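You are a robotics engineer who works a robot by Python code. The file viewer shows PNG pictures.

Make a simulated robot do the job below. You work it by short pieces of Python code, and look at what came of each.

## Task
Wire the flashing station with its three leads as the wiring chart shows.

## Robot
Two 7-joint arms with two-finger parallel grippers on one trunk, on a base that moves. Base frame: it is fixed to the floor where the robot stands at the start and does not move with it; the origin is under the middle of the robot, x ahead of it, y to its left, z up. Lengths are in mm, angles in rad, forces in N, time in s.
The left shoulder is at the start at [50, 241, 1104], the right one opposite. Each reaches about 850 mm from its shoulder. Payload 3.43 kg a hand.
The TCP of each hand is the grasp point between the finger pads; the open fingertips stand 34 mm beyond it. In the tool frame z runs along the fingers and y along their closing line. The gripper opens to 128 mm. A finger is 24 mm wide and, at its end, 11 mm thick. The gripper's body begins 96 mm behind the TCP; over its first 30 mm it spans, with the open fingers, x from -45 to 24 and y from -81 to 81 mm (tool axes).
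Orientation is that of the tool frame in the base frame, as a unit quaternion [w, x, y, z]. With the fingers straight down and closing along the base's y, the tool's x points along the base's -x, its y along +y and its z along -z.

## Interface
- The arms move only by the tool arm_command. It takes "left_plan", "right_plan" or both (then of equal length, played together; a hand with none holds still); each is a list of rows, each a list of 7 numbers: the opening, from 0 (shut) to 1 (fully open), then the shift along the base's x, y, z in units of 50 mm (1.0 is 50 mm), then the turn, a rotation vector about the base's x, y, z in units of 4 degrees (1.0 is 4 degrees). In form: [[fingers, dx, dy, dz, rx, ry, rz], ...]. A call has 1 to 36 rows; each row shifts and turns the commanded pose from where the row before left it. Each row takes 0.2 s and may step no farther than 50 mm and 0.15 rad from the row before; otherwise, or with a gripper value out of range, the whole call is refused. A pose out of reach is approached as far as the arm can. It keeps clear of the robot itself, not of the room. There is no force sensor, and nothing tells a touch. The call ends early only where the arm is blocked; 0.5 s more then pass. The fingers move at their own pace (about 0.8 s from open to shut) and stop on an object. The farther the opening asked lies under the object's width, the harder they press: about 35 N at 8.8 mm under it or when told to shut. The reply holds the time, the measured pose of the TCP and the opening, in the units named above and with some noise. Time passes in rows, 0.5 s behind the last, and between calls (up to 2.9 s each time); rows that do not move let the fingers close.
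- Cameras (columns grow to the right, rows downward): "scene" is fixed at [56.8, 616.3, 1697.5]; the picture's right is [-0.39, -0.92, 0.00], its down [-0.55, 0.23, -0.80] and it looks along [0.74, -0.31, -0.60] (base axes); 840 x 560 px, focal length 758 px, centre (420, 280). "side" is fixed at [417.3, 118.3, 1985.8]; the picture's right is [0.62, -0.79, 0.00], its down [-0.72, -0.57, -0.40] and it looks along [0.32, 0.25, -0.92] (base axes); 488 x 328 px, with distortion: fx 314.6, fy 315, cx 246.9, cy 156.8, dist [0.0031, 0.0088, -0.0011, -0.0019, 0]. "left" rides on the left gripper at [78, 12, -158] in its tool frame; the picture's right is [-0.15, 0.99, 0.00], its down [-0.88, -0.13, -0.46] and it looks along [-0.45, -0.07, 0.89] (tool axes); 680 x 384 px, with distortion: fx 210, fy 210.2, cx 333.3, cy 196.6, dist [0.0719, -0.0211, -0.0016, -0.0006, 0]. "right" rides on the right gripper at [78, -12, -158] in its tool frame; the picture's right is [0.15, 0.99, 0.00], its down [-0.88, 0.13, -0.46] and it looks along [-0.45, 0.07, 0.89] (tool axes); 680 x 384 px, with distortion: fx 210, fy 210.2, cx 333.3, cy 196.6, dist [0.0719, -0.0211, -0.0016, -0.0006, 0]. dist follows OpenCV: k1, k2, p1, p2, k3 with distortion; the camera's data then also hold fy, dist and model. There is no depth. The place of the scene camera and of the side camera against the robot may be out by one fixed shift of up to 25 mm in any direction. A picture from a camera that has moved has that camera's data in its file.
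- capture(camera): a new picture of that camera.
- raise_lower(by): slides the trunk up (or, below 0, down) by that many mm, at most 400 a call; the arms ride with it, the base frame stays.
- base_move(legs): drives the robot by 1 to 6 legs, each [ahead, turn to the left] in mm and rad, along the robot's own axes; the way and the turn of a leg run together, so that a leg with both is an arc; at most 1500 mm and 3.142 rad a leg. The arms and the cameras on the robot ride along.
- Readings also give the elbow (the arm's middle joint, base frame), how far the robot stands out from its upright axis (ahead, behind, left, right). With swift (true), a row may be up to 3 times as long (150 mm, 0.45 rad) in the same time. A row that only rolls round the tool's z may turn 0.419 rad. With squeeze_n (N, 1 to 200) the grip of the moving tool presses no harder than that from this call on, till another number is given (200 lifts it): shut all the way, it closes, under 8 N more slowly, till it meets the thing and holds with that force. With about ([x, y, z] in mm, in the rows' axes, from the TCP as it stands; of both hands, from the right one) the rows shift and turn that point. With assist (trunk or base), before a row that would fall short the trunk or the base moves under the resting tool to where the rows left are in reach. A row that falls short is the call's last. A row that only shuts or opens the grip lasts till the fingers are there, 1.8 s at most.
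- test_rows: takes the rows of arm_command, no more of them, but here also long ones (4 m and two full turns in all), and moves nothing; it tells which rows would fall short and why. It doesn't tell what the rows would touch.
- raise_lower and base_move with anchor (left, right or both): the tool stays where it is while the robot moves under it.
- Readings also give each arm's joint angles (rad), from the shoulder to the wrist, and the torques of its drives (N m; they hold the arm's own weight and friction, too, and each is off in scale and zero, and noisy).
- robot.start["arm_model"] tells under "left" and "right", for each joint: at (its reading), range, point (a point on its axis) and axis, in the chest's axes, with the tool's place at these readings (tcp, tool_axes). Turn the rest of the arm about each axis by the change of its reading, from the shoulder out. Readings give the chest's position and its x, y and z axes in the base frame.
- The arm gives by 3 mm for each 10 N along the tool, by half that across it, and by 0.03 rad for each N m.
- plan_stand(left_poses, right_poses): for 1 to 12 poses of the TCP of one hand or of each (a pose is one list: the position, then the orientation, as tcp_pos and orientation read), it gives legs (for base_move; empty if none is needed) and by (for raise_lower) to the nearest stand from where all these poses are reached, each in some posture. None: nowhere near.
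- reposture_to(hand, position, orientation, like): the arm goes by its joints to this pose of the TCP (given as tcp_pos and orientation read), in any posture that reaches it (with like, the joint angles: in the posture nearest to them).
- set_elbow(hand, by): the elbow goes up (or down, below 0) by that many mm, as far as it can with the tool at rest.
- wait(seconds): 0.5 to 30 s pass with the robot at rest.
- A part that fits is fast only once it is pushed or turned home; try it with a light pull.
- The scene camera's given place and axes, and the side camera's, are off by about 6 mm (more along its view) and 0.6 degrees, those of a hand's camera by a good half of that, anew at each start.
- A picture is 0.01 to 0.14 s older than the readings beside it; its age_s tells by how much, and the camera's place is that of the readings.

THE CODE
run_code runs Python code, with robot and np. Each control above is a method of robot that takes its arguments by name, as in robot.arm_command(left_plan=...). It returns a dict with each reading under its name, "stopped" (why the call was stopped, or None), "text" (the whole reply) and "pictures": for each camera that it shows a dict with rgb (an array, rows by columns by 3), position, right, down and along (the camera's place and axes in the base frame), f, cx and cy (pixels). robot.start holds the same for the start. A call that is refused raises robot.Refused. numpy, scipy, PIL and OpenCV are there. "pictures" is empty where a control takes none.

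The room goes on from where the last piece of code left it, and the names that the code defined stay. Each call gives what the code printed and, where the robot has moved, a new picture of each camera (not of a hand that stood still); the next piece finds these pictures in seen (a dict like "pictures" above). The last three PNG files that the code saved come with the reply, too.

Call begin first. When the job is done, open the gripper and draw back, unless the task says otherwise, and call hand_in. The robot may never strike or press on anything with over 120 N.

Request:
begin()

```text
The code runs in /workdir/runs/start0.
time_s: 0.0
left_tcp_pos: [252.6, 274.3, 1194.1]
left_orientation: [0.0, 0.0, 1.0, 0.0]
left_gripper_width: 128.0
left_joint angles: [0.051, 2.278, 0.785, 1.904, -0.559, 1.906, -2.332]
left_joint torques: [3.99, 5.51, 2.69, -4.19, -0.09, 0.04, -0.02]
left_elbow: [53.3, 466.6, 1314.6]
right_tcp_pos: [437.9, -47.8, 1219.9]
right_orientation: [0.0, -0.001, 1.0, 0.0]
right_gripper_width: 128.2
right_joint angles: [2.339, 0.12, -1.632, 0.965, 2.217, -2.011, 0.969]
right_joint torques: [12.23, 1.26, 4.98, -2.88, -0.04, -0.06, -0.08]
right_elbow: [273.2, -261.1, 1316.5]
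trunk travel left (down, up): [-275.0, 126.0]
robot x, y, heading: [3.8, -2.1, 0.001]
stands out: [485.0, 280.0, 542.0, 324.0]
chest position: [-0.6, 0.7, 1103.6]
chest axes: [[1.0, 0.0, 0.0], [0.0, 1.0, 0.0], [0.0, 0.0, 1.0]]
at 0 s; pictures: scene, right, left, side
```

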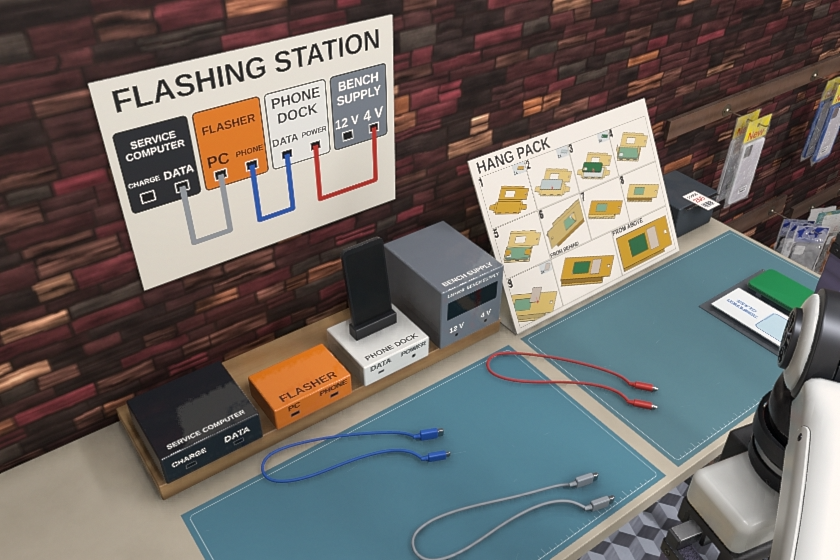

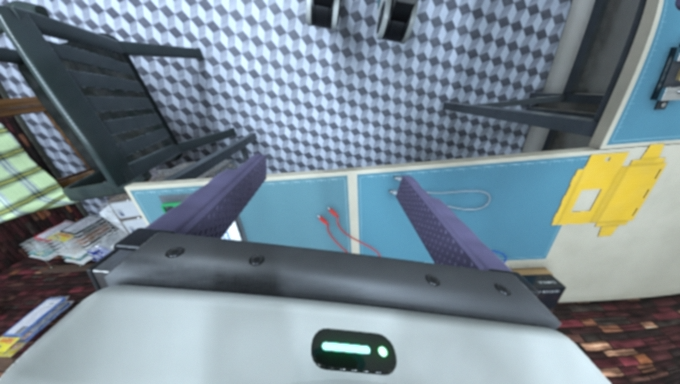

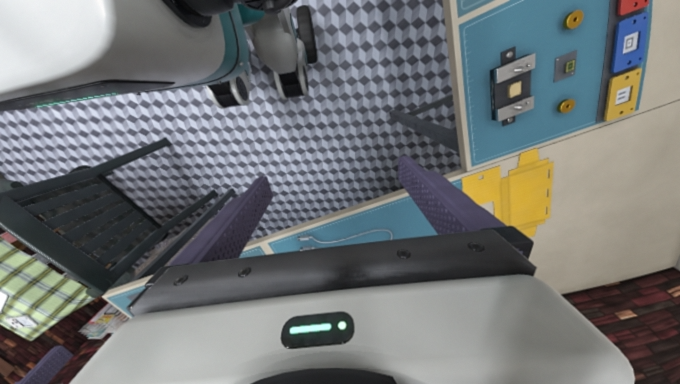

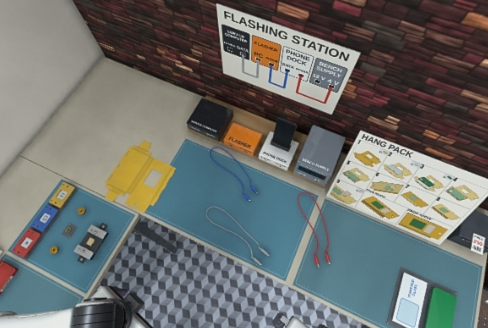

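```python
import numpy as np, cv2, json
from PIL import Image
s=robot.start
for k,v in s.items():
    if k not in('pictures',): print(k, v)
for k,p in s['pictures'].items():
    print(k,{a:b for a,b in p.items() if a!='rgb'})
def crop(p,x0,y0,x1,y1,k,name):
    im=Image.fromarray(p['rgb'][y0:y1,x0:x1]).resize(((x1-x0)*k,(y1-y0)*k),Image.BICUBIC); im.save(name)
P0=s['pictures']
crop(P0['scene'],80,0,420,300,3,'a.png')
crop(P0['scene'],110,210,530,510,3,'b.png')
crop(P0['scene'],380,330,700,560,4,'c.png')
```

```text
stopped None
text time_s: 0.0
left_tcp_pos: [252.6, 274.3, 1194.1]
left_orientation: [0.0, 0.0, 1.0, 0.0]
left_gripper_width: 128.0
left_joint angles: [0.051, 2.278, 0.785, 1.904, -0.559, 1.906, -2.332]
left_joint torques: [3.99, 5.51, 2.69, -4.19, -0.09, 0.04, -0.02]
left_elbow: [53.3, 466.6, 1314.6]
right_tcp_pos: [437.9, -47.8, 1219.9]
right_orientation: [0.0, -0.001, 1.0, 0.0]
right_gripper_width: 128.2
right_joint angles: [2.339, 0.12, -1.632, 0.965, 2.217, -2.011, 0.969]
right_joint torques: [12.23, 1.26, 4.98, -2.88, -0.04, -0.06, -0.08]
right_elbow: [273.2, -261.1, 1316.5]
trunk travel left (down, up): [-275.0, 126.0]
robot x, y, heading: [3.8, -2.1, 0.001]
stands out: [485.0, 280.0, 542.0, 324.0]
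chest position: [-0.6, 0.7, 1103.6]
chest axes: [[1.0, 0.0, 0.0], [0.0, 1.0, 0.0], [0.0, 0.0, 1.0]]
time_s 0.0
left_tcp_pos [252.6, 274.3, 1194.1]
left_orientation [0.0, 0.0, 1.0, 0.0]
left_gripper_width 128.0
left_joint angles [0.051, 2.278, 0.785, 1.904, -0.559, 1.906, -2.332]
left_joint torques [3.99, 5.51, 2.69, -4.19, -0.09, 0.04, -0.02]
left_elbow [53.3, 466.6, 1314.6]
right_tcp_pos [437.9, -47.8, 1219.9]
right_orientation [0.0, -0.001, 1.0, 0.0]
right_gripper_width 128.2
right_joint angles [2.339, 0.12, -1.632, 0.965, 2.217, -2.011, 0.969]
right_joint torques [12.23, 1.26, 4.98, -2.88, -0.04, -0.06, -0.08]
right_elbow [273.2, -261.1, 1316.5]
trunk travel left (down, up) [-275.0, 126.0]
robot x, y, heading [3.8, -2.1, 0.001]
stands out [485.0, 280.0, 542.0, 324.0]
chest position [-0.6, 0.7, 1103.6]
chest axes [[1.0, 0.0, 0.0], [0.0, 1.0, 0.0], [0.0, 0.0, 1.0]]
arm_model {'left': {'at': [0.05061, 2.27783, 0.78627, 1.90485, -0.55868, 1.90573, -2.33228], 'range': [[-1.15192, 2.96706], [-0.40143, 2.56563], [-2.56563, 2.56563], [0.03491, 2.51327], [-2.86234, 2.86234], [-2.00713, 2.00713], [-3.00197, 3.00197]], 'point': [[50.0, 176.8, 0.0], [50.0, 241.2, 0.0], [46.9, 311.9, 60.3], [53.4, 467.6, 212.6], [119.8, 413.4, 260.1], [252.7, 273.9, 327.2], [252.7, 273.9, 272.2]], 'axis': [[0.0, -1.0, 0.0], [0.9987, 0.0, 0.0506], [0.0329, -0.7603, -0.6487], [0.734, 0.4589, -0.5007], [-0.6517, 0.6836, -0.3287], [0.7238, 0.69, 0.0], [0.0, 0.0, 1.0]], 'slides': [False, False, False, False, False, False, False], 'tcp': [252.7, 273.9, 91.2], 'tool_axes': [[-1.0, 0.0001, 0.0], [0.0001, 1.0, 0.0], [0.0, 0.0, -1.0]]}, 'right': {'at': [2.33926, 0.12113, -1.63188, 0.96569, 2.21657, -2.0101, 0.96918], 'range': [[-1.15192, 2.96706], [-0.40143, 2.56563], [-2.56563, 2.56563], [0.03491, 2.51327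], [-2.86234, 2.86234], [-2.00713, 2.00713], [-3.00197, 3.00197]], 'point': [[50.0, -176.7, 0.0], [50.0, -241.1, 0.0], [116.4, -252.4, 64.2], [273.8, -258.8, 214.7], [333.3, -200.4, 266.4], [437.8, -48.2, 353.1], [437.8, -48.2, 298.1]], 'axis': [[0.0, -1.0, 0.0], [0.695, 0.0, -0.719], [0.7137, -0.1209, 0.6899], [-0.6884, 0.0606, 0.7228], [0.5122, 0.7462, 0.4253], [0.8244, -0.5659, 0.0], [0.0, 0.0, -1.0]], 'slides': [False, False, False, False, False, False, False], 'tcp': [437.8, -48.2, 117.1], 'tool_axes': [[-1.0, 0.0, 0.0], [0.0, 1.0, 0.0], [0.0, 0.0, -1.0]]}}
scene {'position': array([  56.8,  616.3, 1697.5]), 'right': array([-0.389 , -0.9212,  0.    ]), 'down': array([-0.5549,  0.2343, -0.7982]), 'along': array([ 0.7353, -0.3105, -0.6024]), 'f': 758.1, 'cx': 420.0, 'cy': 280.0, 'age_s': 0.032}
right {'position': array([ 361.1,  -59.3, 1378.1]), 'right': array([-0.1461,  0.9892, -0.001 ]), 'down': array([0.8804, 0.1304, 0.4558]), 'along': array([ 0.451 ,  0.0658, -0.8901]), 'f': 210.0, 'cx': 333.3, 'cy': 196.6, 'fy': 210.2, 'dist': array([ 0.0719, -0.0211, -0.0016, -0.0006,  0.    ]), 'model': 'radial', 'age_s': 0.032}
left {'position': array([ 174.8,  286. , 1352.7]), 'right': array([ 1.463e-01,  9.892e-01, -2.000e-04]), 'down': array([ 0.881 , -0.1302,  0.4549]), 'along': array([ 0.45  , -0.0667, -0.8905]), 'f': 210.0, 'cx': 333.3, 'cy': 196.6, 'fy': 210.2, 'dist': array([ 0.0719, -0.0211, -0.0016, -0.0006,  0.    ]), 'model': 'radial', 'age_s': 0.038}
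side {'position': array([ 417.3,  118.3, 1985.8]), 'right': array([ 0.6177, -0.7864,  0.    ]), 'down': array([-0.7197, -0.5653, -0.4031]), 'along': array([ 0.317 ,  0.249 , -0.9152]), 'f': 314.6, 'cx': 246.9, 'cy': 156.8, 'fy': 315.0, 'dist': array([ 0.0031,  0.0088, -0.0011, -0.0019,  0.    ]), 'model': 'radial', 'age_s': 0.032}
at 0 s; pictures: a.png, b.png, c.png
```

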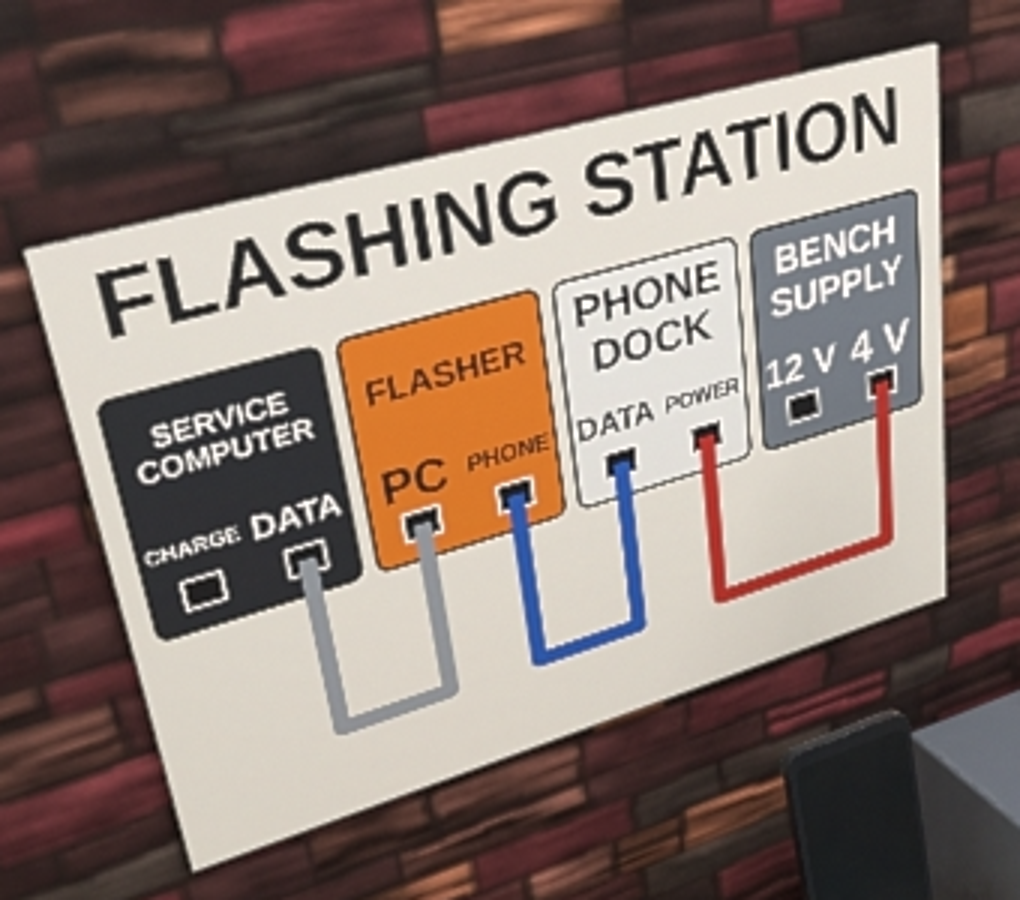

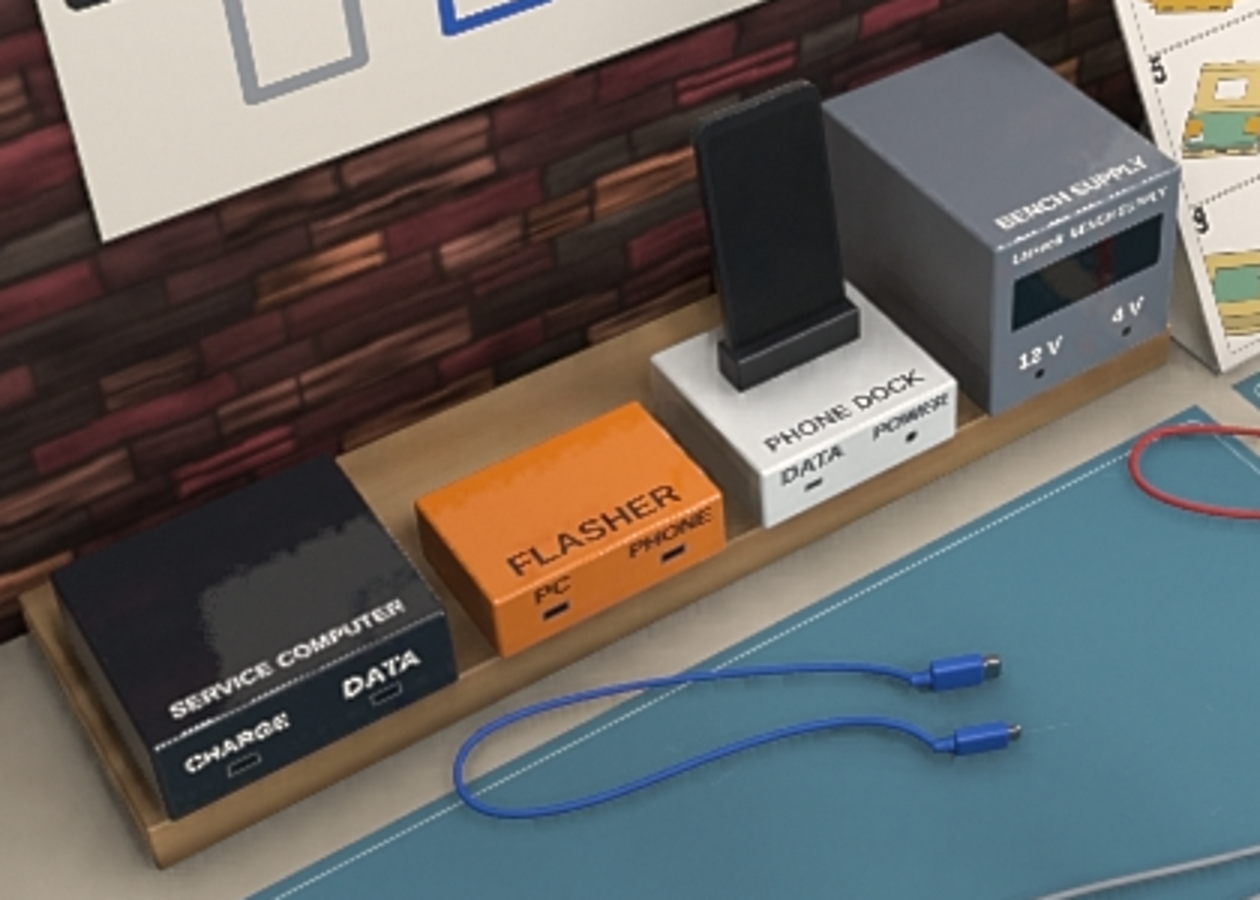

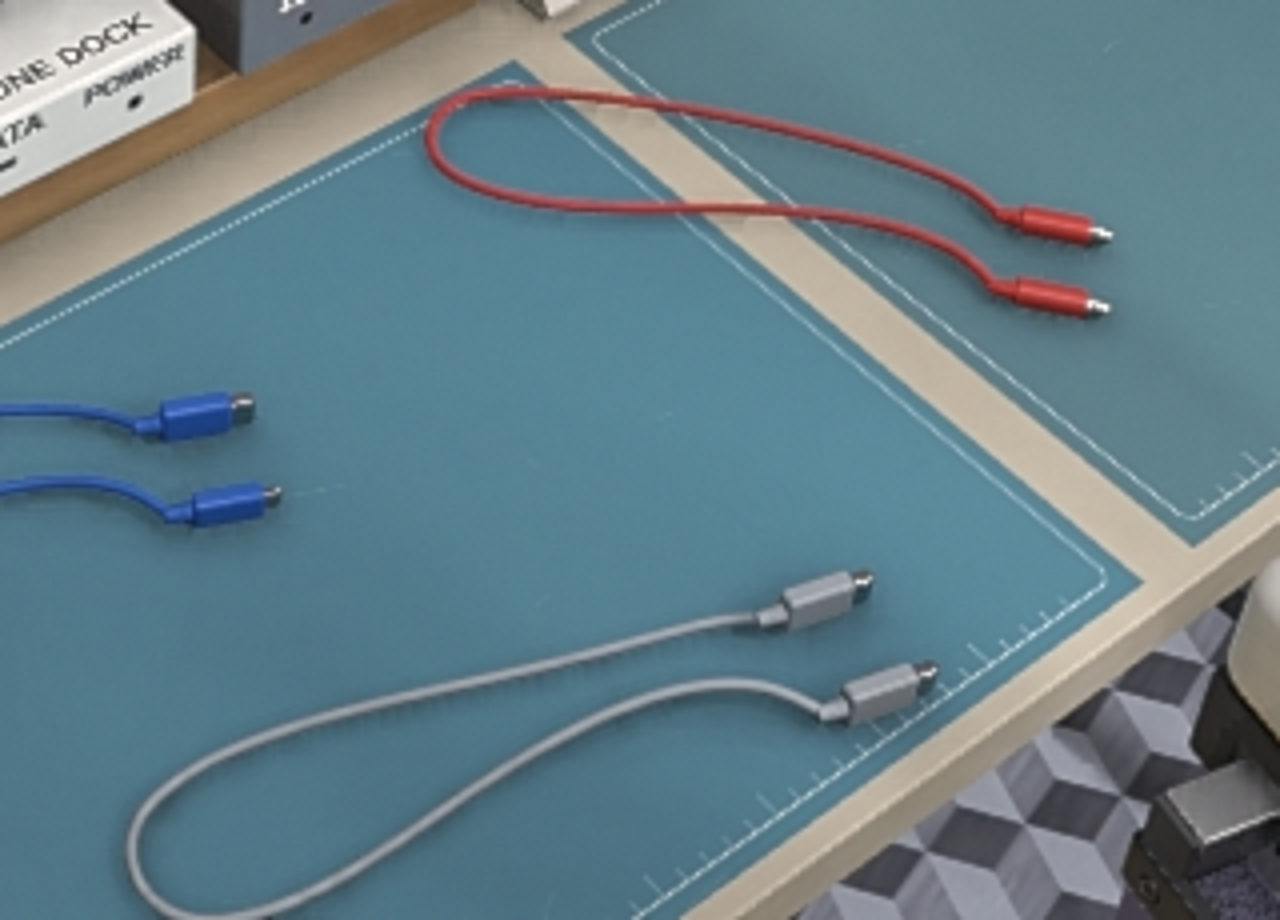

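```python
from scipy.spatial.transform import Rotation as Rot
def Kof(p): return np.array([[p['f'],0,p['cx']],[0,p.get('fy',p['f']),p['cy']],[0,0,1.]])
def Dof(p): return np.array(p.get('dist',np.zeros(5)),float)
def Rc(p): return np.array([p['right'],p['down'],p['along']]).T
def ray(p,u,v):
    n=cv2.undistortPointsIter(np.array([[[u,v]]],float),Kof(p),Dof(p),None,None,(3,50,1e-9))[0,0]
    d=Rc(p)@np.array([n[0],n[1],1.]); return np.array(p['position'],float),d/np.linalg.norm(d)
def proj(p,X):
    X=np.atleast_2d(np.array(X,float)); c=(X-p['position'])@Rc(p)
    return cv2.projectPoints(c,np.zeros(3),np.zeros(3),Kof(p),Dof(p))[0][:,0]
def tri(obs):
    A=np.zeros((3,3));b=np.zeros(3);rs=[]
    for p,u,v in obs:
        o,d=ray(p,u,v);M=np.eye(3)-np.outer(d,d);A+=M;b+=M@o;rs.append((o,M))
    X=np.linalg.solve(A,b);return X,[round(float(np.linalg.norm(M@(X-o))),1) for o,M in rs]
def onz(p,u,v,z):
    o,d=ray(p,u,v);return o+d*(z-o[2])/d[2]
np.set_printoptions(precision=2,suppress=True,linewidth=160)
crop(P0['side'],160,80,360,290,5,'a.png')
crop(P0['right'],280,150,580,290,4,'b.png')
sc,sd,rr,ll=P0['scene'],P0['side'],P0['right'],P0['left']
print(tri([(sc,665,475),(sd,286,279),(rr,358,175)]))
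print(tri([(sc,509,345),(sd,318,195)]))
print(tri([(sc,181,515),(sd,185,138)]))
print(tri([(sc,644,387),(sd,328,257),(rr,323,219)]))
```

```text
(array([546.19,  40.88, 851.28]), [1.1, 9.0, 9.6])
(array([847.23, 122.77, 869.05]), [2.6, 2.6])
(array([716.  , 664.87, 877.3 ]), [3.0, 3.0])
(array([692.31, -32.08, 859.31]), [3.5, 9.4, 11.1])
at 0 s; pictures: a.png, b.png
```

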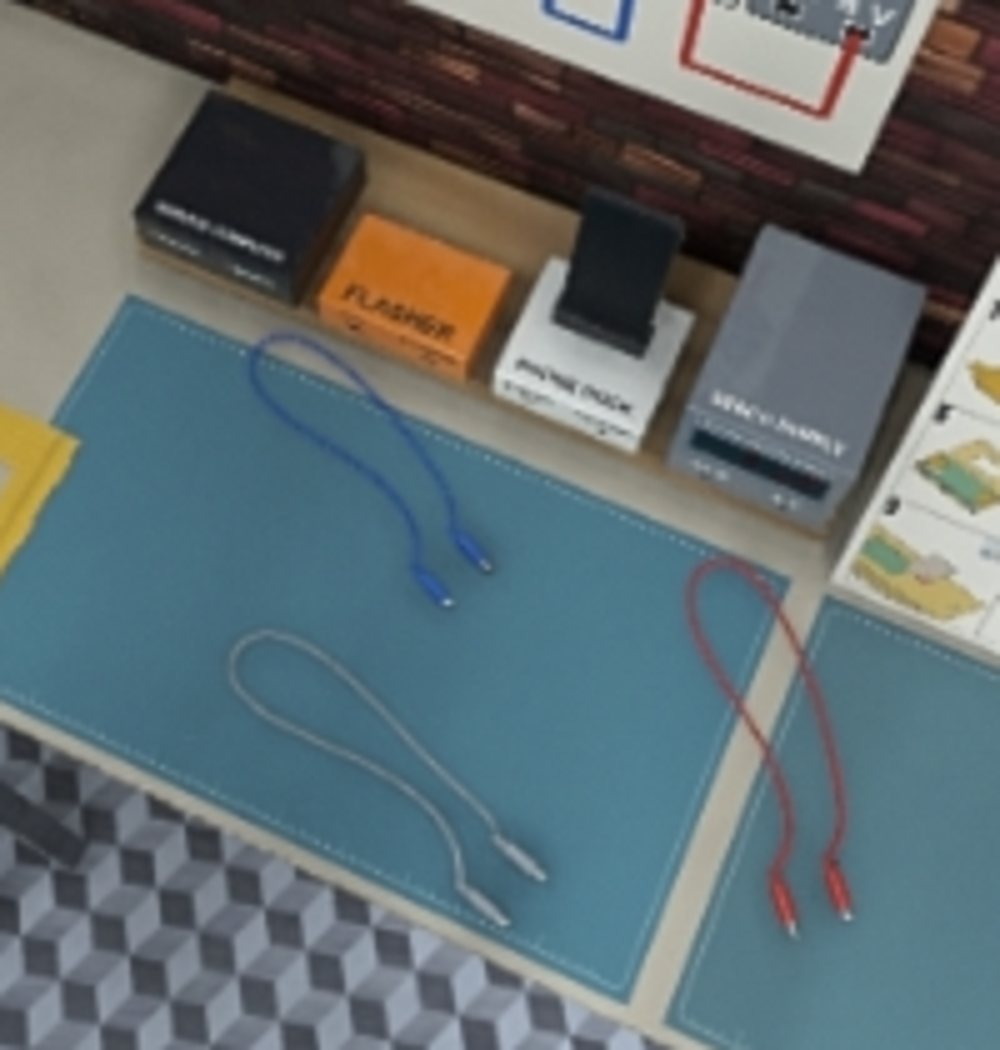

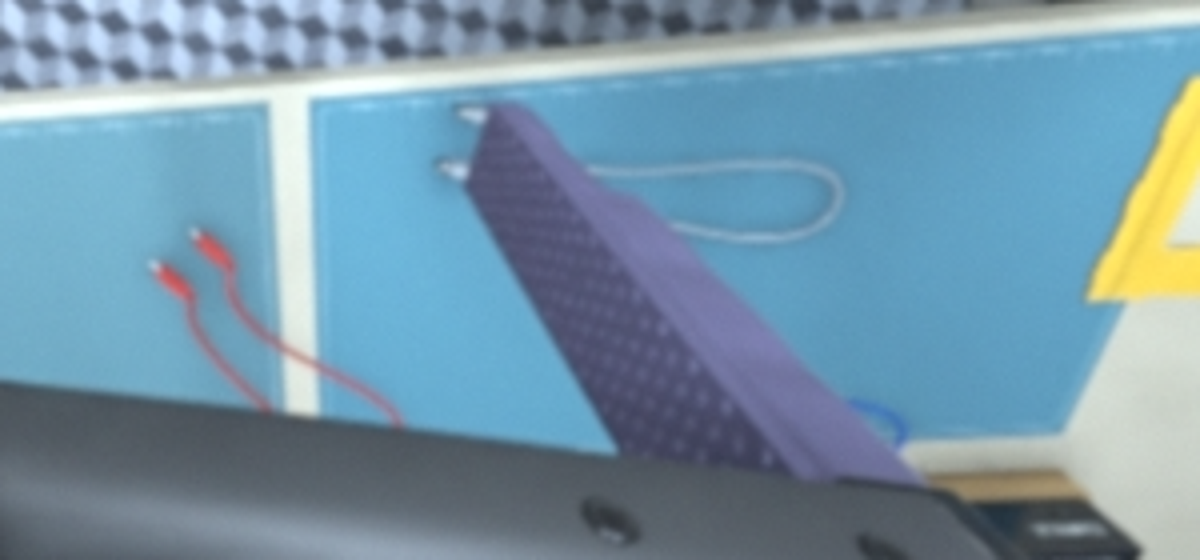

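```python
def S(x,y): return (sc,110+x/3,210+y/3)
def D(x,y): return (sd,160+x/5,80+y/5)
pts={'comp TL':(S(153,748),D(137,210)),'comp TR':(S(443,612),D(297,275)),'fl TL':(S(497,605),D(322,297)),'fl TR':(S(722,495),D(472,353)),
'dock TL':(S(760,472),D(497,380)),'dock TR':(S(956,380),D(643,430)),'sup TL':(S(995,247),D(700,408)),'sup TR':(S(1180,168),D(850,462)),'phone TL':(S(697,130),D(588,190)),
'PC':(S(556,610),D(352,327)),'PHONE':(S(673,553),D(430,362)),'POWER':(S(911,437),D(600,432))}
for k,v in pts.items(): print(k,tri(v))
for k,(u,v) in dict(blueA=(429,434),blueC=(437,456),greyF=(584,480),greyN=(600,503),redF=(644,387),redN=(643,404),matFL=(181,515),matFR=(509,345),matNR=(665,475)).items(): print(k,onz(sc,u,v,865))
for k,(u,v) in dict(blueA=(254.6,190),blueC=(246.6,197),greyF=(264,251.5),greyN=(257,261),redF=(328,257),redN=(317,260),matFL=(185,138),matFR=(318,195),matNR=(286,279)).items(): print(k,onz(sd,u,v,865))
```

```text
comp TL (array([753.59, 670.61, 945.9 ]), [3.3, 3.3])
comp TR (array([788.05, 541.3 , 939.97]), [2.8, 2.8])
fl TL (array([787.6 , 517.08, 934.61]), [3.2, 3.2])
fl TR (array([820.89, 400.37, 930.53]), [1.7, 1.7])
dock TL (array([817.65, 376.27, 935.55]), [7.8, 7.8])
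dock TR (array([847.65, 265.5 , 935.35]), [2.7, 2.7])
sup TL (array([ 859.91,  237.06, 1001.58]), [5.4, 5.4])
sup TR (array([ 879.61,  130.76, 1010.82]), [1.5, 1.5])
phone TL (array([ 907.1 ,  373.73, 1080.36]), [3.0, 3.0])
PC (array([788.6 , 490.1 , 918.36]), [4.3, 4.3])
PHONE (array([804.33, 427.83, 915.04]), [5.5, 5.5])
POWER (array([836.32, 293.44, 915.  ]), [4.3, 4.3])
blueA [729.69 318.12 865.  ]
blueC [688.54 323.8  865.  ]
greyF [573.68 157.57 865.  ]
greyN [533.82 158.58 865.  ]
redF [687.86 -23.59 865.  ]
redN [658.9   -0.62 865.  ]
matFL [728.74 667.78 865.  ]
matFR [853.58 121.69 865.  ]
matNR [537.98  51.54 865.  ]
blueA [717.19 317.4  865.  ]
blueC [677.65 324.17 865.  ]
greyF [562.36 157.23 865.  ]
greyN [522.81 157.24 865.  ]
redF [682.89 -25.88 865.  ]
redN [651.45  -1.62 865.  ]
matFL [717.27 668.13 865.  ]
matFR [846.71 121.04 865.  ]
matNR [537.06  46.59 865.  ]
at 0 s; pictures: none, as the robot has not moved
```

```python
ang=np.radians(13.3); n=np.array([np.cos(ang),np.sin(ang),0]); t=np.array([-np.sin(ang),np.cos(ang),0]); up=np.array([0,0,1.])
def ab(X): return np.array([X@n,X@t,X[2]])
print('leg foot',onz(rr,447,107,0),onz(ll,392,116,0), ab(onz(ll,392,116,0)))
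for u,v in [(443,0),(463,168),(250,243)]: X=onz(ll,u,v,860); print('edge L',X,ab(X))
for u,v in [(125,185),(350,170),(590,148),(640,20)]: X=onz(rr,u,v,860); print('edge R',X,ab(X))
for u,v in [(202,54),(255,137),(232,132)]: X=onz(rr,u,v,0); print('chair',X,ab(X))
for u,v in [(322,27),(397,42)]: X=onz(rr,u,v,40); print('caster',X,ab(X))
for u,v in [(232,104),(292,97),(312,50)]: X=onz(ll,u,v,40); print('casterL',X,ab(X))
def toolR(yaw,tilt,roll=0):
    # fingers down, leaning by tilt towards the heading yaw; camera behind
    R0=np.diag([-1.,1,-1])
    return Rot.from_euler('z',yaw).as_matrix()@Rot.from_euler('x',roll).as_matrix()@Rot.from_euler('y',-tilt).as_matrix()@R0
def quat(R):
    q=Rot.from_matrix(R).as_quat(); return [float(q[3]),float(q[0]),float(q[1]),float(q[2])]
def Rq(q): return Rot.from_quat([q[1],q[2],q[3],q[0]]).as_matrix()
def W(a,b,z): return a*n+b*t+z*up
def pose(p,R): return [float(x) for x in p]+quat(R)
d=np.radians
L=[pose(W(855,370,940),toolR(ang,d(15))),pose(W(855,100,940),toolR(ang,d(15))),pose([723,318,895],toolR(d(-105),d(15))),pose([528,158,895],toolR(d(-95),d(15)))]
Rr=[pose(W(855,-45,940),toolR(ang,d(15))),pose(W(855,100,940),toolR(ang,d(15))),pose([685,-25,895],toolR(d(-130),d(15)))]
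print(robot.plan_stand(left_poses=L,right_poses=Rr))
```

```text
leg foot [373.7  621.03   0.  ] [375.96 610.51   0.  ] [506.32 507.65   0.  ]
edge L [ 76.59 491.49 860.  ] [187.6  460.69 860.  ]
edge L [393.35 569.63 860.  ] [513.84 463.86 860.  ]
edge L [539.06 -14.28 860.  ] [ 521.32 -137.91  860.  ]
edge R [ 669.96 -556.63  860.  ] [ 523.94 -695.82  860.  ]
edge R [540.54  10.6  860.  ] [ 528.48 -114.04  860.  ]
edge R [409.07 558.75 860.  ] [526.64 449.66 860.  ]
edge R [172.42 495.51 860.  ] [281.78 442.56 860.  ]
chair [ 324.17 -768.4     0.  ] [ 138.71 -822.37    0.  ]
chair [ 712.3 -511.4    0. ] [ 575.55 -661.55    0.  ]
chair [ 704.27 -650.15    0.  ] [ 535.81 -794.73    0.  ]
caster [ 119.27 -152.17   40.  ] [  81.06 -175.53   40.  ]
caster [123.45 230.91  40.  ] [173.26 196.32  40.  ]
casterL [ 179.86 -288.75   40.  ] [ 108.61 -322.39   40.  ]
casterL [189.44  51.28  40.  ] [196.15   6.32  40.  ]
casterL [ -0.06 202.97  40.  ] [ 46.63 197.54  40.  ]
{'stopped': None, 'text': 'legs: [[0.0, 0.644], [375.0, 0.0], [0.0, -0.644]]\nby: 100.0', 'legs': [[0.0, 0.644], [375.0, 0.0], [0.0, -0.644]], 'by': 100.0, 'pictures': {}}
at 0 s; pictures: scene, side
```

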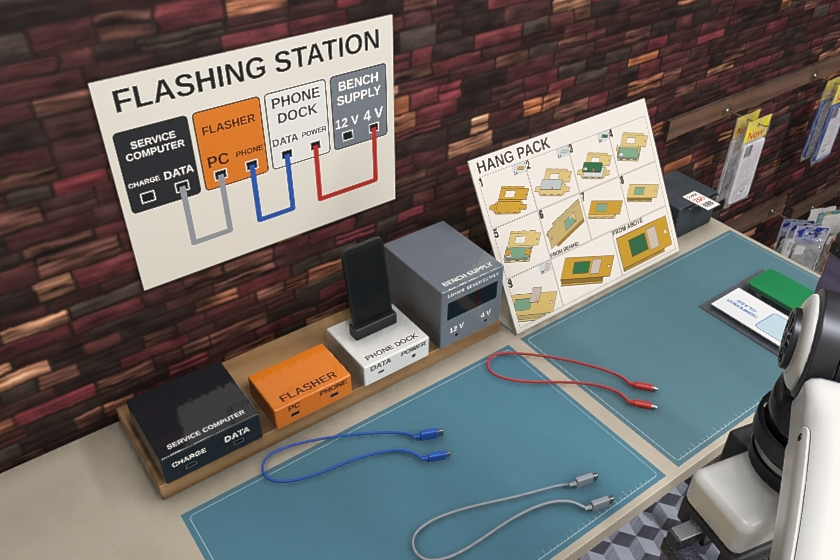

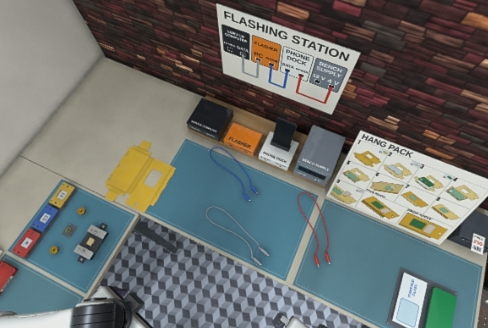

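```python
from scipy.optimize import least_squares
AM=s['arm_model']
def fk(h,q,full=False):
    m=AM[h];R=np.eye(3);p=np.zeros(3);pts=[]
    for i in range(7):
        ax=np.array(m['axis'][i]);ax=ax/np.linalg.norm(ax);c=np.array(m['point'][i])
        pts.append(R@c+p)
        Ri=Rot.from_rotvec(ax*(q[i]-m['at'][i])).as_matrix()
        p=R@(c-Ri@c)+p;R=R@Ri
    out=(R@np.array(m['tcp'])+p, R@np.array(m['tool_axes']).T)
    return out+(np.array(pts),) if full else out
rng=np.random.default_rng(0)
def ik(h,p,R,chest,q0=None,N=8):
    cp,cR=chest;pl=cR.T@(p-cp);Rl=cR.T@R
    lo,hi=np.array(AM[h]['range']).T;mid=(lo+hi)/2;res=[]
    def f(q):
        a,b=fk(h,q);m=np.minimum(q-lo,hi-q)
        return np.r_[(a-pl),300*Rot.from_matrix(b@Rl.T).as_rotvec(),3*np.maximum(0,0.5-m),0.05*(q-mid)]
    for k in range(N):
        x0=np.clip(q0,lo+1e-3,hi-1e-3) if (q0 is not None and k==0) else rng.uniform(lo,hi)*0.7+0.3*mid
        r=least_squares(f,x0,bounds=(lo,hi),max_nfev=60)
        if np.linalg.norm(r.fun[:6])<1: res.append((round(float(np.minimum(r.x-lo,hi-r.x).min()),2),r.x,cR@fk(h,r.x,True)[2][3]+cp))
    return sorted(res,key=lambda x:-x[0])
import time;t0=time.time()
for (a,b,z) in [(230,110,1204)]:
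    ch=(W(a,b,z),Rot.from_euler('z',ang).as_matrix())
    for h,lst in (('left',L),('right',Rr)):
        for ps in lst:
            r=ik(h,np.array(ps[:3])-[0,0,0],Rq(ps[3:]),ch,N=6)
            print(h,ab(np.array(ps[:3])))
            for x in r[:3]: print('   ',x[0],x[1],ab(x[2]))
print(time.time()-t0)
```

```text
left [855. 370. 940.]
    0.7 [ 1.49  0.66 -1.55  1.27  1.37 -1.31  0.63] [ 536.73  524.85 1183.81]
    0.0 [ 1.95 -0.4   2.42  1.27 -2.   -0.87 -0.65] [ 555.13  242.29 1298.42]
    0.0 [ 1.95 -0.4   2.42  1.27 -2.   -0.87 -0.65] [ 555.13  242.29 1298.42]
left [855. 100. 940.]
    0.36 [ 1.5  -0.04 -1.57  0.84 -1.83  1.36 -2.23] [ 588.16  318.68 1182.86]
    0.36 [ 1.5  -0.04 -1.57  0.84 -1.83  1.36 -2.23] [ 588.16  318.68 1182.86]
    0.36 [ 1.47 -0.04 -1.51  0.84  1.25 -1.39  0.9 ] [ 587.53  318.48 1175.29]
left [776.76 143.14 895.  ]
    0.5 [ 1.3   0.2  -1.33  1.01  1.5  -1.51 -1.3 ] [ 577.88  393.01 1126.6 ]
    0.47 [ 1.27  0.19 -1.27  1.01  1.44 -1.54 -1.3 ] [ 575.92  390.7  1118.31]
left [550.19  32.3  895.  ]
    0.5 [ 1.13  0.18 -1.41  1.86  1.24 -1.51 -0.28] [ 560.16  386.88 1074.75]
    0.16 [ 1.95 -0.02 -2.19  1.86 -1.21  0.64  2.84] [ 571.69  327.22 1307.98]
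right [855. -45. 940.]
    0.55 [ 1.37  0.42 -1.33  1.22  1.16 -1.46  0.78] [ 565.78 -239.98 1149.5 ]
    0.5 [ 1.31  0.41 -1.24  1.22  1.09 -1.51  0.75] [ 564.18 -236.25 1135.58]
right [855. 100. 940.]
    0.43 [ 1.49  0.03 -1.55  0.92  1.29 -1.37  0.91] [ 589.49 -120.18 1179.62]
    0.43 [ 1.49  0.03 -1.55  0.92  1.29 -1.37  0.91] [ 589.49 -120.18 1179.62]
    0.43 [ 1.49  0.03 -1.55  0.92  1.29 -1.37  0.91] [ 589.49 -120.18 1179.62]
right [ 660.88 -181.91  895.  ]
    0.5 [ 1.66  0.82 -1.95  1.68 -1.49  1.51  0.19] [ 505.18 -344.7  1216.76]
6.281542539596558
at 0 s; pictures: none, as the robot has not moved
```

```python
r=robot.raise_lower(by=100)
T=W(235,110,0); h0=np.arctan2(T[1],T[0])
r=robot.base_move(legs=[[0,float(h0)],[float(np.hypot(T[0],T[1])),0],[0,float(ang-h0)]])
print(r['text'])
```

```text
time_s: 7.1
left_tcp_pos: [385.3, 493.5, 1294.9]
left_orientation: [0.0, -0.119, 0.993, 0.0]
left_gripper_width: 128.0
left_joint angles: [0.049, 2.278, 0.787, 1.904, -0.56, 1.906, -2.332]
left_joint torques: [4.42, 4.93, 2.55, -4.16, -0.09, 0.03, -0.05]
left_elbow: [147.2, 631.5, 1414.8]
right_tcp_pos: [641.1, 223.2, 1320.4]
right_orientation: [0.001, -0.119, 0.993, 0.0]
right_gripper_width: 128.2
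right_joint angles: [2.335, 0.12, -1.627, 0.967, 2.211, -2.012, 0.97]
right_joint torques: [11.81, 1.49, 5.4, -2.84, -0.08, -0.04, -0.02]
right_elbow: [532.8, -19.4, 1416.1]
trunk travel left (down, up): [-375.0, 26.0]
robot x, y, heading: [204.4, 162.3, 0.233]
stands out: [485.0, 280.0, 542.0, 324.0]
chest position: [204.9, 166.5, 1202.7]
chest axes: [[0.9714, 0.2375, -0.0001], [-0.2375, 0.9714, 0.0002], [0.0001, -0.0002, 1.0]]
at 7 s; pictures: scene, right, left, side
```

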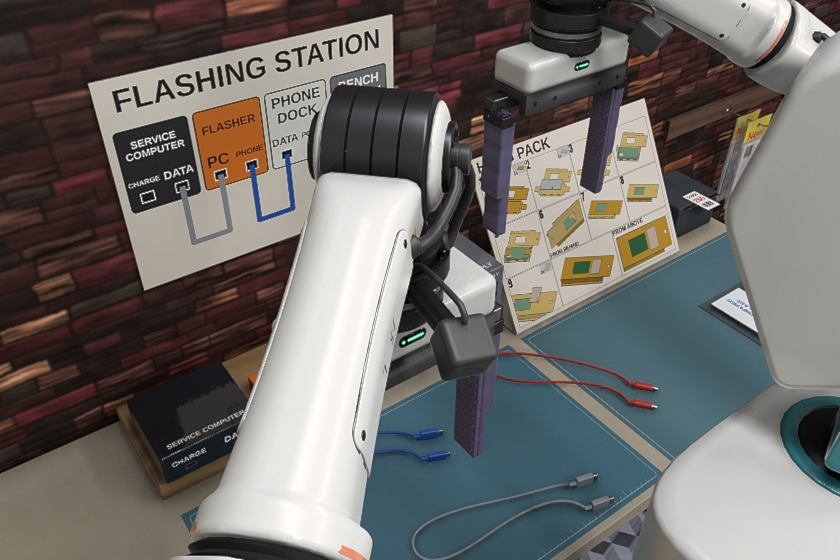

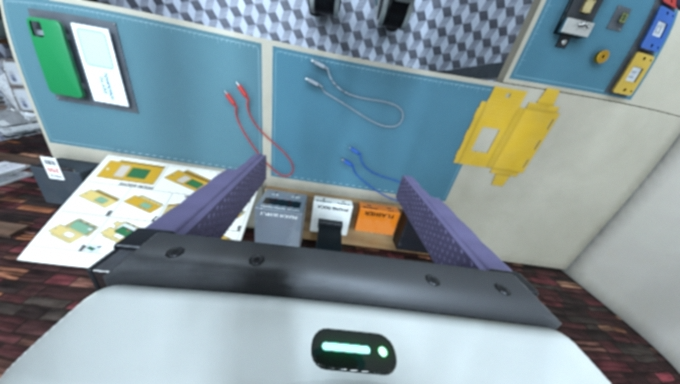

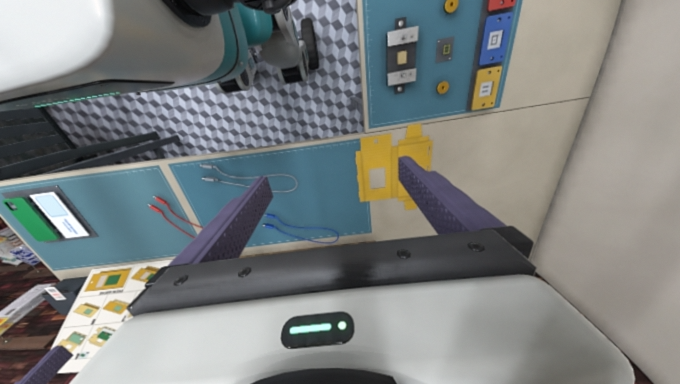

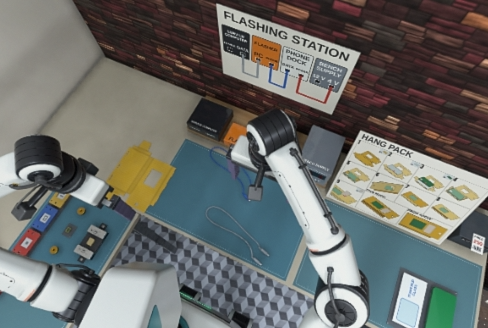

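```python
ST={'r':r}; G={'left':1.0,'right':1.0}; SHOTS=[]
def cur(h):
    r=ST['r'];return np.array(r[h+'_tcp_pos'],float),Rq(r[h+'_orientation'])
def rows_between(p0,R0,p1,R1,g,step=25,rstep=0.10,N=None):
    dp=np.array(p1)-p0;rv=Rot.from_matrix(R1@R0.T).as_rotvec()
    if N is None: N=max(1,int(np.ceil(max(np.linalg.norm(dp)/step,np.linalg.norm(rv)/rstep))))
    return [[float(g)]+[float(x) for x in dp/N/50]+[float(x) for x in rv/N/np.radians(4)] for _ in range(N)]
def send(h,rows,**kw):
    for i in range(0,len(rows),36):
        r=robot.arm_command(**{h+'_plan':rows[i:i+36]},**kw);ST['r']=r
        if r['stopped']: print('STOPPED',r['stopped']);break
    G[h]=rows[-1][0]
    return r
def show(h):
    p,R=cur(h);r=ST['r']
    print(h,'ab',ab(p),'w',r[h+'_gripper_width'],'q',np.array(r[h+'_joint angles']),'elb',ab(np.array(r[h+'_elbow'])),'t',r['time_s'])
def move(h,p,R=None,g=None,step=25,rstep=0.1,quiet=False,**kw):
    p0,R0=cur(h);R=R0 if R is None else R;g=G[h] if g is None else g
    r=send(h,rows_between(p0,R0,p,R,g,step,rstep),**kw)
    p1,R1=cur(h)
    if not quiet: print('err',ab(p1-p),np.degrees(Rot.from_matrix(R1@R.T).as_rotvec()),end=' ');show(h)
    return r
def test(h,p,R):
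    p0,R0=cur(h);print(robot.test_rows(**{h+'_plan':rows_between(p0,R0,p,R,G[h],48,0.14)})['text'])
def shot(c,tag=''):
    r=robot.capture(camera=c)
    if 'left_tcp_pos' in r: ST['r']=r
    p=dict(r['pictures'][c]);p['cam']=c;p['tag']=tag
    if c in G: p['tcp'],p['R']=cur(c);p['w']=ST['r'][c+'_gripper_width']
    SHOTS.append(p);return p
test('right',W(720,-90,1010),toolR(ang,d(45)))
test('left',W(720,330,1010),toolR(ang,d(45)))
x=robot.capture(camera='left');print(x.keys());print(x['text'])
```

```text
every row is in reach
every row is in reach
dict_keys(['stopped', 'text', 'taken', 'pictures'])
taken
at 7 s; pictures: scene, side
```

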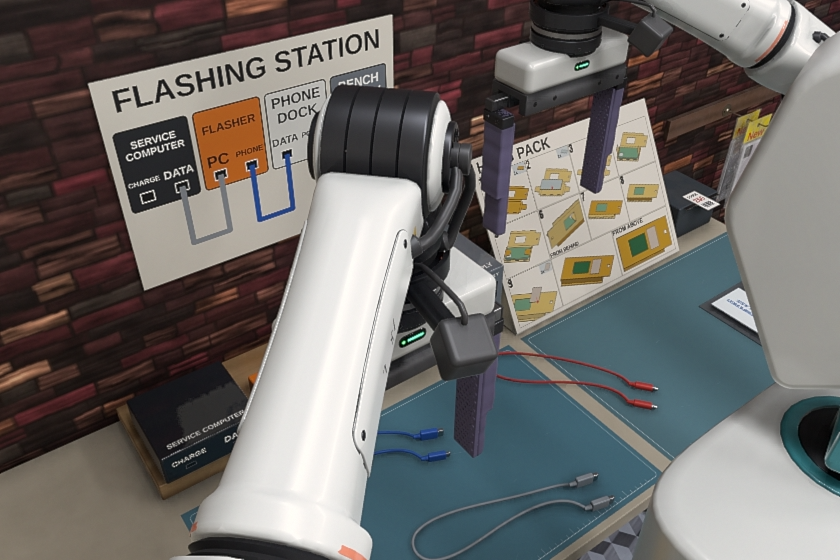

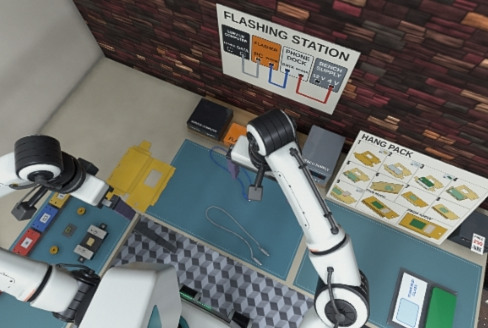

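```python
r=move('right',W(740,-60,1030),toolR(ang,d(45)))
r=move('left',W(740,310,1030),toolR(ang,d(45)))
print(r['text']); print(r['pictures'].keys())
a=shot('left','s0');b=shot('right','s0')
for p in(a,b): print(p['R'].T@(p['position']-p['tcp']), p['R'].T@Rc(p))
```

```text
err [0.17 2.69 2.4 ] [ 0.23 -0.05 -0.04] right ab [ 740.17  -57.31 1032.4 ] w 128.2 q [ 2.05  0.78 -2.12  2.28  0.86 -1.19  1.71] elb [ 502.19 -330.29 1301.1 ] t 10.2
err [ 2.42 -0.9  -0.9 ] [-0.12  0.01  0.19] left ab [ 742.42  309.1  1029.1 ] w 128.0 q [-0.88  2.43  0.75  2.27 -2.28  0.99 -1.34] elb [ 482.1   549.74 1348.7 ] t 13.7
time_s: 13.7
left_tcp_pos: [651.4, 471.6, 1029.1]
left_orientation: [0.38, -0.109, 0.918, 0.044]
left_gripper_width: 128.0
left_joint angles: [-0.876, 2.428, 0.754, 2.274, -2.279, 0.993, -1.337]
left_joint torques: [11.58, 1.29, 4.14, -1.41, -0.61, 0.14, -0.07]
left_elbow: [342.7, 645.9, 1348.7]
right_tcp_pos: [733.6, 114.6, 1032.2]
right_orientation: [0.38, -0.105, 0.918, 0.044]
right_gripper_width: 128.2
right_joint angles: [2.061, 0.773, -2.138, 2.274, 0.86, -1.178, 1.721]
right_joint torques: [10.82, -1.42, 7.71, -1.31, -0.58, -0.06, -0.04]
right_elbow: [564.2, -204.1, 1301.3]
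left joints allow a turn about the tool's z of: [1.745, -4.538]
trunk travel left (down, up): [-375.0, 26.0]
robot x, y, heading: [204.4, 162.3, 0.233]
stands out: [538.0, 280.0, 505.0, 516.0]
chest position: [204.8, 166.7, 1205.0]
chest axes: [[0.9715, 0.2372, 0.0001], [-0.2372, 0.9715, -0.0001], [-0.0001, 0.0001, 1.0]]
dict_keys([])
[  78.57   12.32 -161.45] [[-0.15 -0.88 -0.45]
 [ 0.99 -0.13 -0.07]
 [ 0.   -0.46  0.89]]
[  78.42  -11.67 -155.29] [[ 0.15 -0.88 -0.45]
 [ 0.99  0.13  0.07]
 [-0.   -0.46  0.89]]
at 14 s; pictures: scene, right, left, side
```

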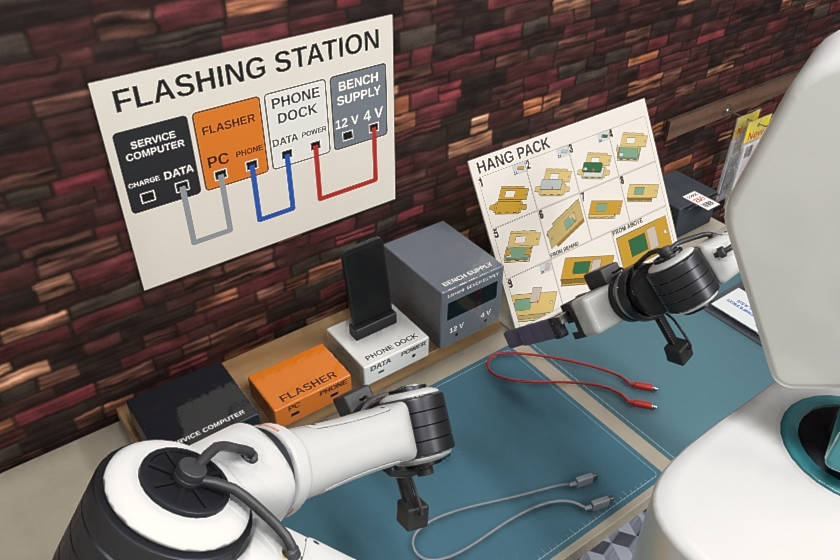

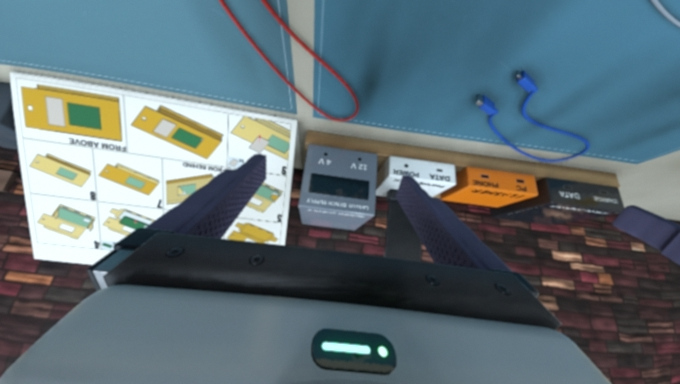

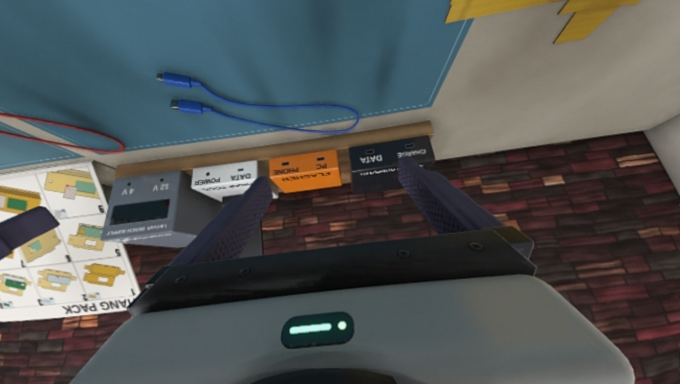

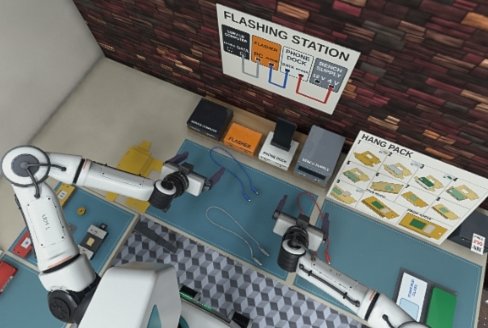

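```python
def chest():
    r=ST['r'];return np.array(r['chest position']),np.array(r['chest axes']).T
def settle(s=0.5):
    ST['r']=robot.wait(seconds=s)
settle()
show('left');show('right')
pL=W(700,380,1130);RL=toolR(ang,d(20))
move('left',pL,RL)
sol=ik('left',pL,RL,chest(),q0=np.array([1.49,0.66,-1.55,1.27,1.37,-1.31,0.63]),N=8)
for x in sol: print(x[0],x[1],ab(x[2]))
```

```text
left ab [ 742.2   309.05 1029.4 ] w 128.0 q [-0.87  2.43  0.75  2.27 -2.28  0.99 -1.34] elb [ 481.22  549.95 1349.3 ] t 14.2
right ab [ 740.26  -57.34 1032.2 ] w 128.2 q [ 2.06  0.78 -2.14  2.27  0.86 -1.18  1.72] elb [ 502.11 -328.42 1301.3 ] t 14.2
err [ 1.41  2.09 -0.5 ] [-0.34 -0.1  -0.07] left ab [ 701.41  382.09 1129.5 ] w 128.0 q [-0.54  2.25  0.8   1.99 -1.26  1.22 -2.27] elb [ 401.84  589.26 1371.9 ] t 15.7
0.5 [ 2.18  1.02 -1.8   2.    1.69 -1.51  0.95] [ 435.09  612.33 1302.05]
0.5 [ 2.18  1.02 -1.8   2.    1.69 -1.51  0.95] [ 435.09  612.33 1302.05]
0.38 [-0.69  2.18  1.01  2.    1.8  -1.35  0.92] [ 416.84  602.13 1344.41]
0.31 [-0.54  2.25  0.81  2.    1.88 -1.23  0.89] [ 404.61  589.36 1373.66]
at 16 s; pictures: scene, left, side
```

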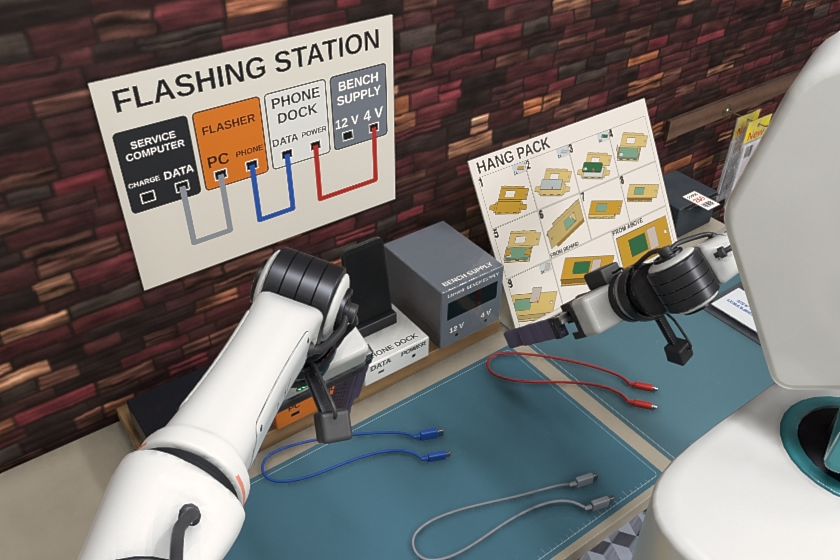

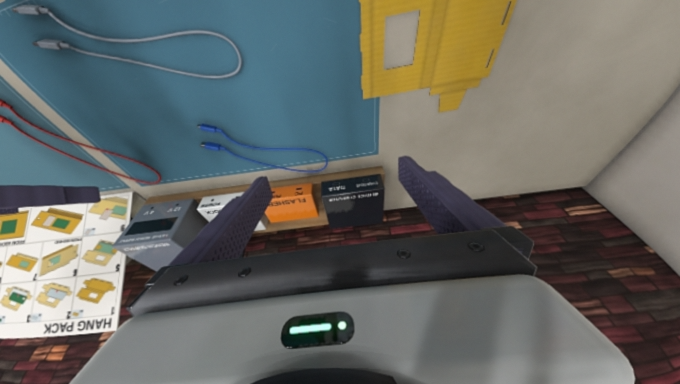

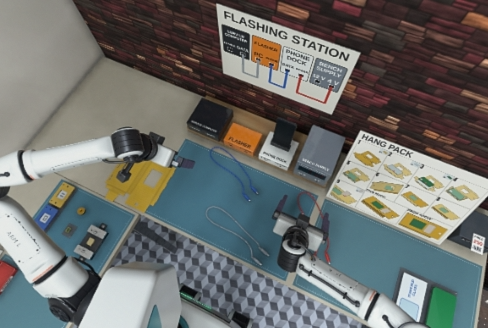

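```python
try:
    r=robot.reposture_to(hand='left',position=[float(x) for x in pL],orientation=quat(RL),like=[2.18,1.02,-1.8,2.0,1.69,-1.51,0.95]);ST['r']=r;print(r['stopped'])
except robot.Refused as e: print(e)
settle();show('left')
```

```text
None
left ab [ 700.85  380.58 1129.5 ] w 128.0 q [ 2.11  1.03 -1.72  2.    1.67 -1.54  0.95] elb [ 438.61  611.81 1295.4 ] t 22.0
at 22 s; pictures: scene, side
```

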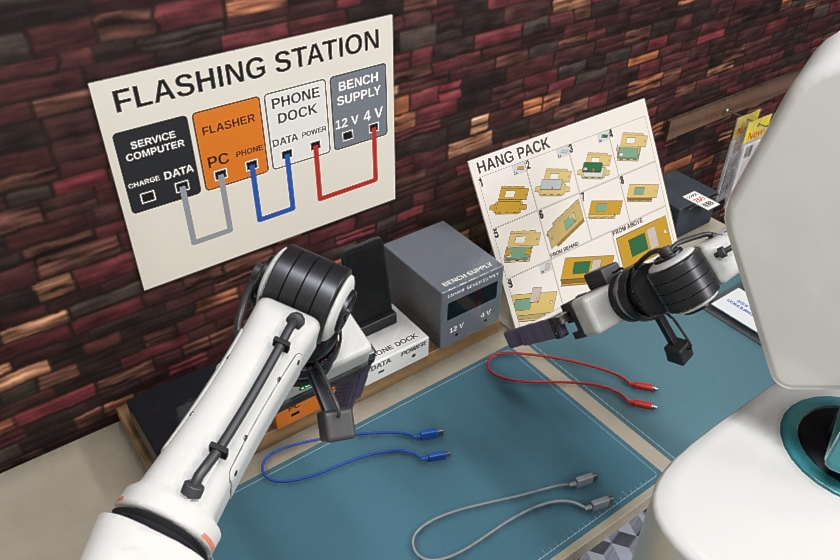

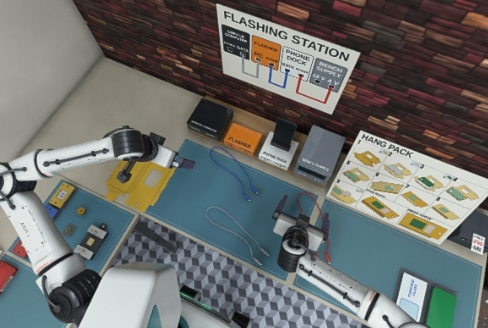

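```python
def shot(c,tag='',N=3):
    ps=[robot.capture(camera=c)['pictures'][c] for _ in range(N)]
    p=dict(ps[0]);p['cam']=c;p['tag']=tag
    p['rgbf']=np.mean([x['rgb'].astype(np.float32) for x in ps],0);p['rgb']=np.round(p['rgbf']).astype(np.uint8)
    for k in('position','right','down','along'): p[k]=np.mean([x[k] for x in ps],0)
    p['sd']=np.std([x['position'] for x in ps],0)
    U,_,Vt=np.linalg.svd(Rc(p));p['right'],p['down'],p['along']=(U@Vt).T
    if c in G: p['tcp'],p['R']=cur(c);p['w']=ST['r'][c+'_gripper_width']
    SHOTS.append(p);return p
def view(p,name,k=2,box=None,gain=1.0,gamma=1.0):
    im=p['rgbf'] if 'rgbf' in p else p['rgb'].astype(np.float32)
    if box: im=im[box[1]:box[3],box[0]:box[2]]
    im=cv2.resize(im,None,fx=k,fy=k,interpolation=cv2.INTER_CUBIC)
    im=np.clip(255*(np.clip(im*gain,0,255)/255)**gamma,0,255).astype(np.uint8)
    if name: Image.fromarray(im).save(name)
    return im
t0=time.time()
move('right',W(700,-200,1060),toolR(ang,d(35)))
move('left',W(825,330,985),toolR(ang,d(55)));settle()
a=shot('left','s1',5);print(a['sd'],a['R'].T@(a['position']-a['tcp']));show('left')
view(a,'a.png',4,(180,60,500,240),gamma=0.7)
print(time.time()-t0)
```

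```text
err [-1.5  -2.73  1.  ] [-0.12 -0.17  0.14] right ab [ 698.5  -202.73 1061.  ] w 128.2 q [ 2.25  1.37 -2.12  2.29  1.25 -1.21  0.98] elb [ 360.98 -427.3  1246.2 ] t 23.9
err [-1.16 -1.2  -0.1 ] [-0.04  0.16  0.68] left ab [823.84 328.8  984.9 ] w 128.0 q [ 1.65  0.86 -1.94  2.03  0.45 -1.08  1.6 ] elb [ 500.5   580.63 1210.5 ] t 26.0
[0. 0. 0.] [  77.95   11.3  -159.31]
left ab [823.57 328.96 984.8 ] w 128.0 q [ 1.65  0.86 -1.94  2.03  0.45 -1.08  1.6 ] elb [ 500.5   580.63 1210.5 ] t 26.5
5.976995944976807
at 26 s; pictures: scene, right, left, side, a.png
```

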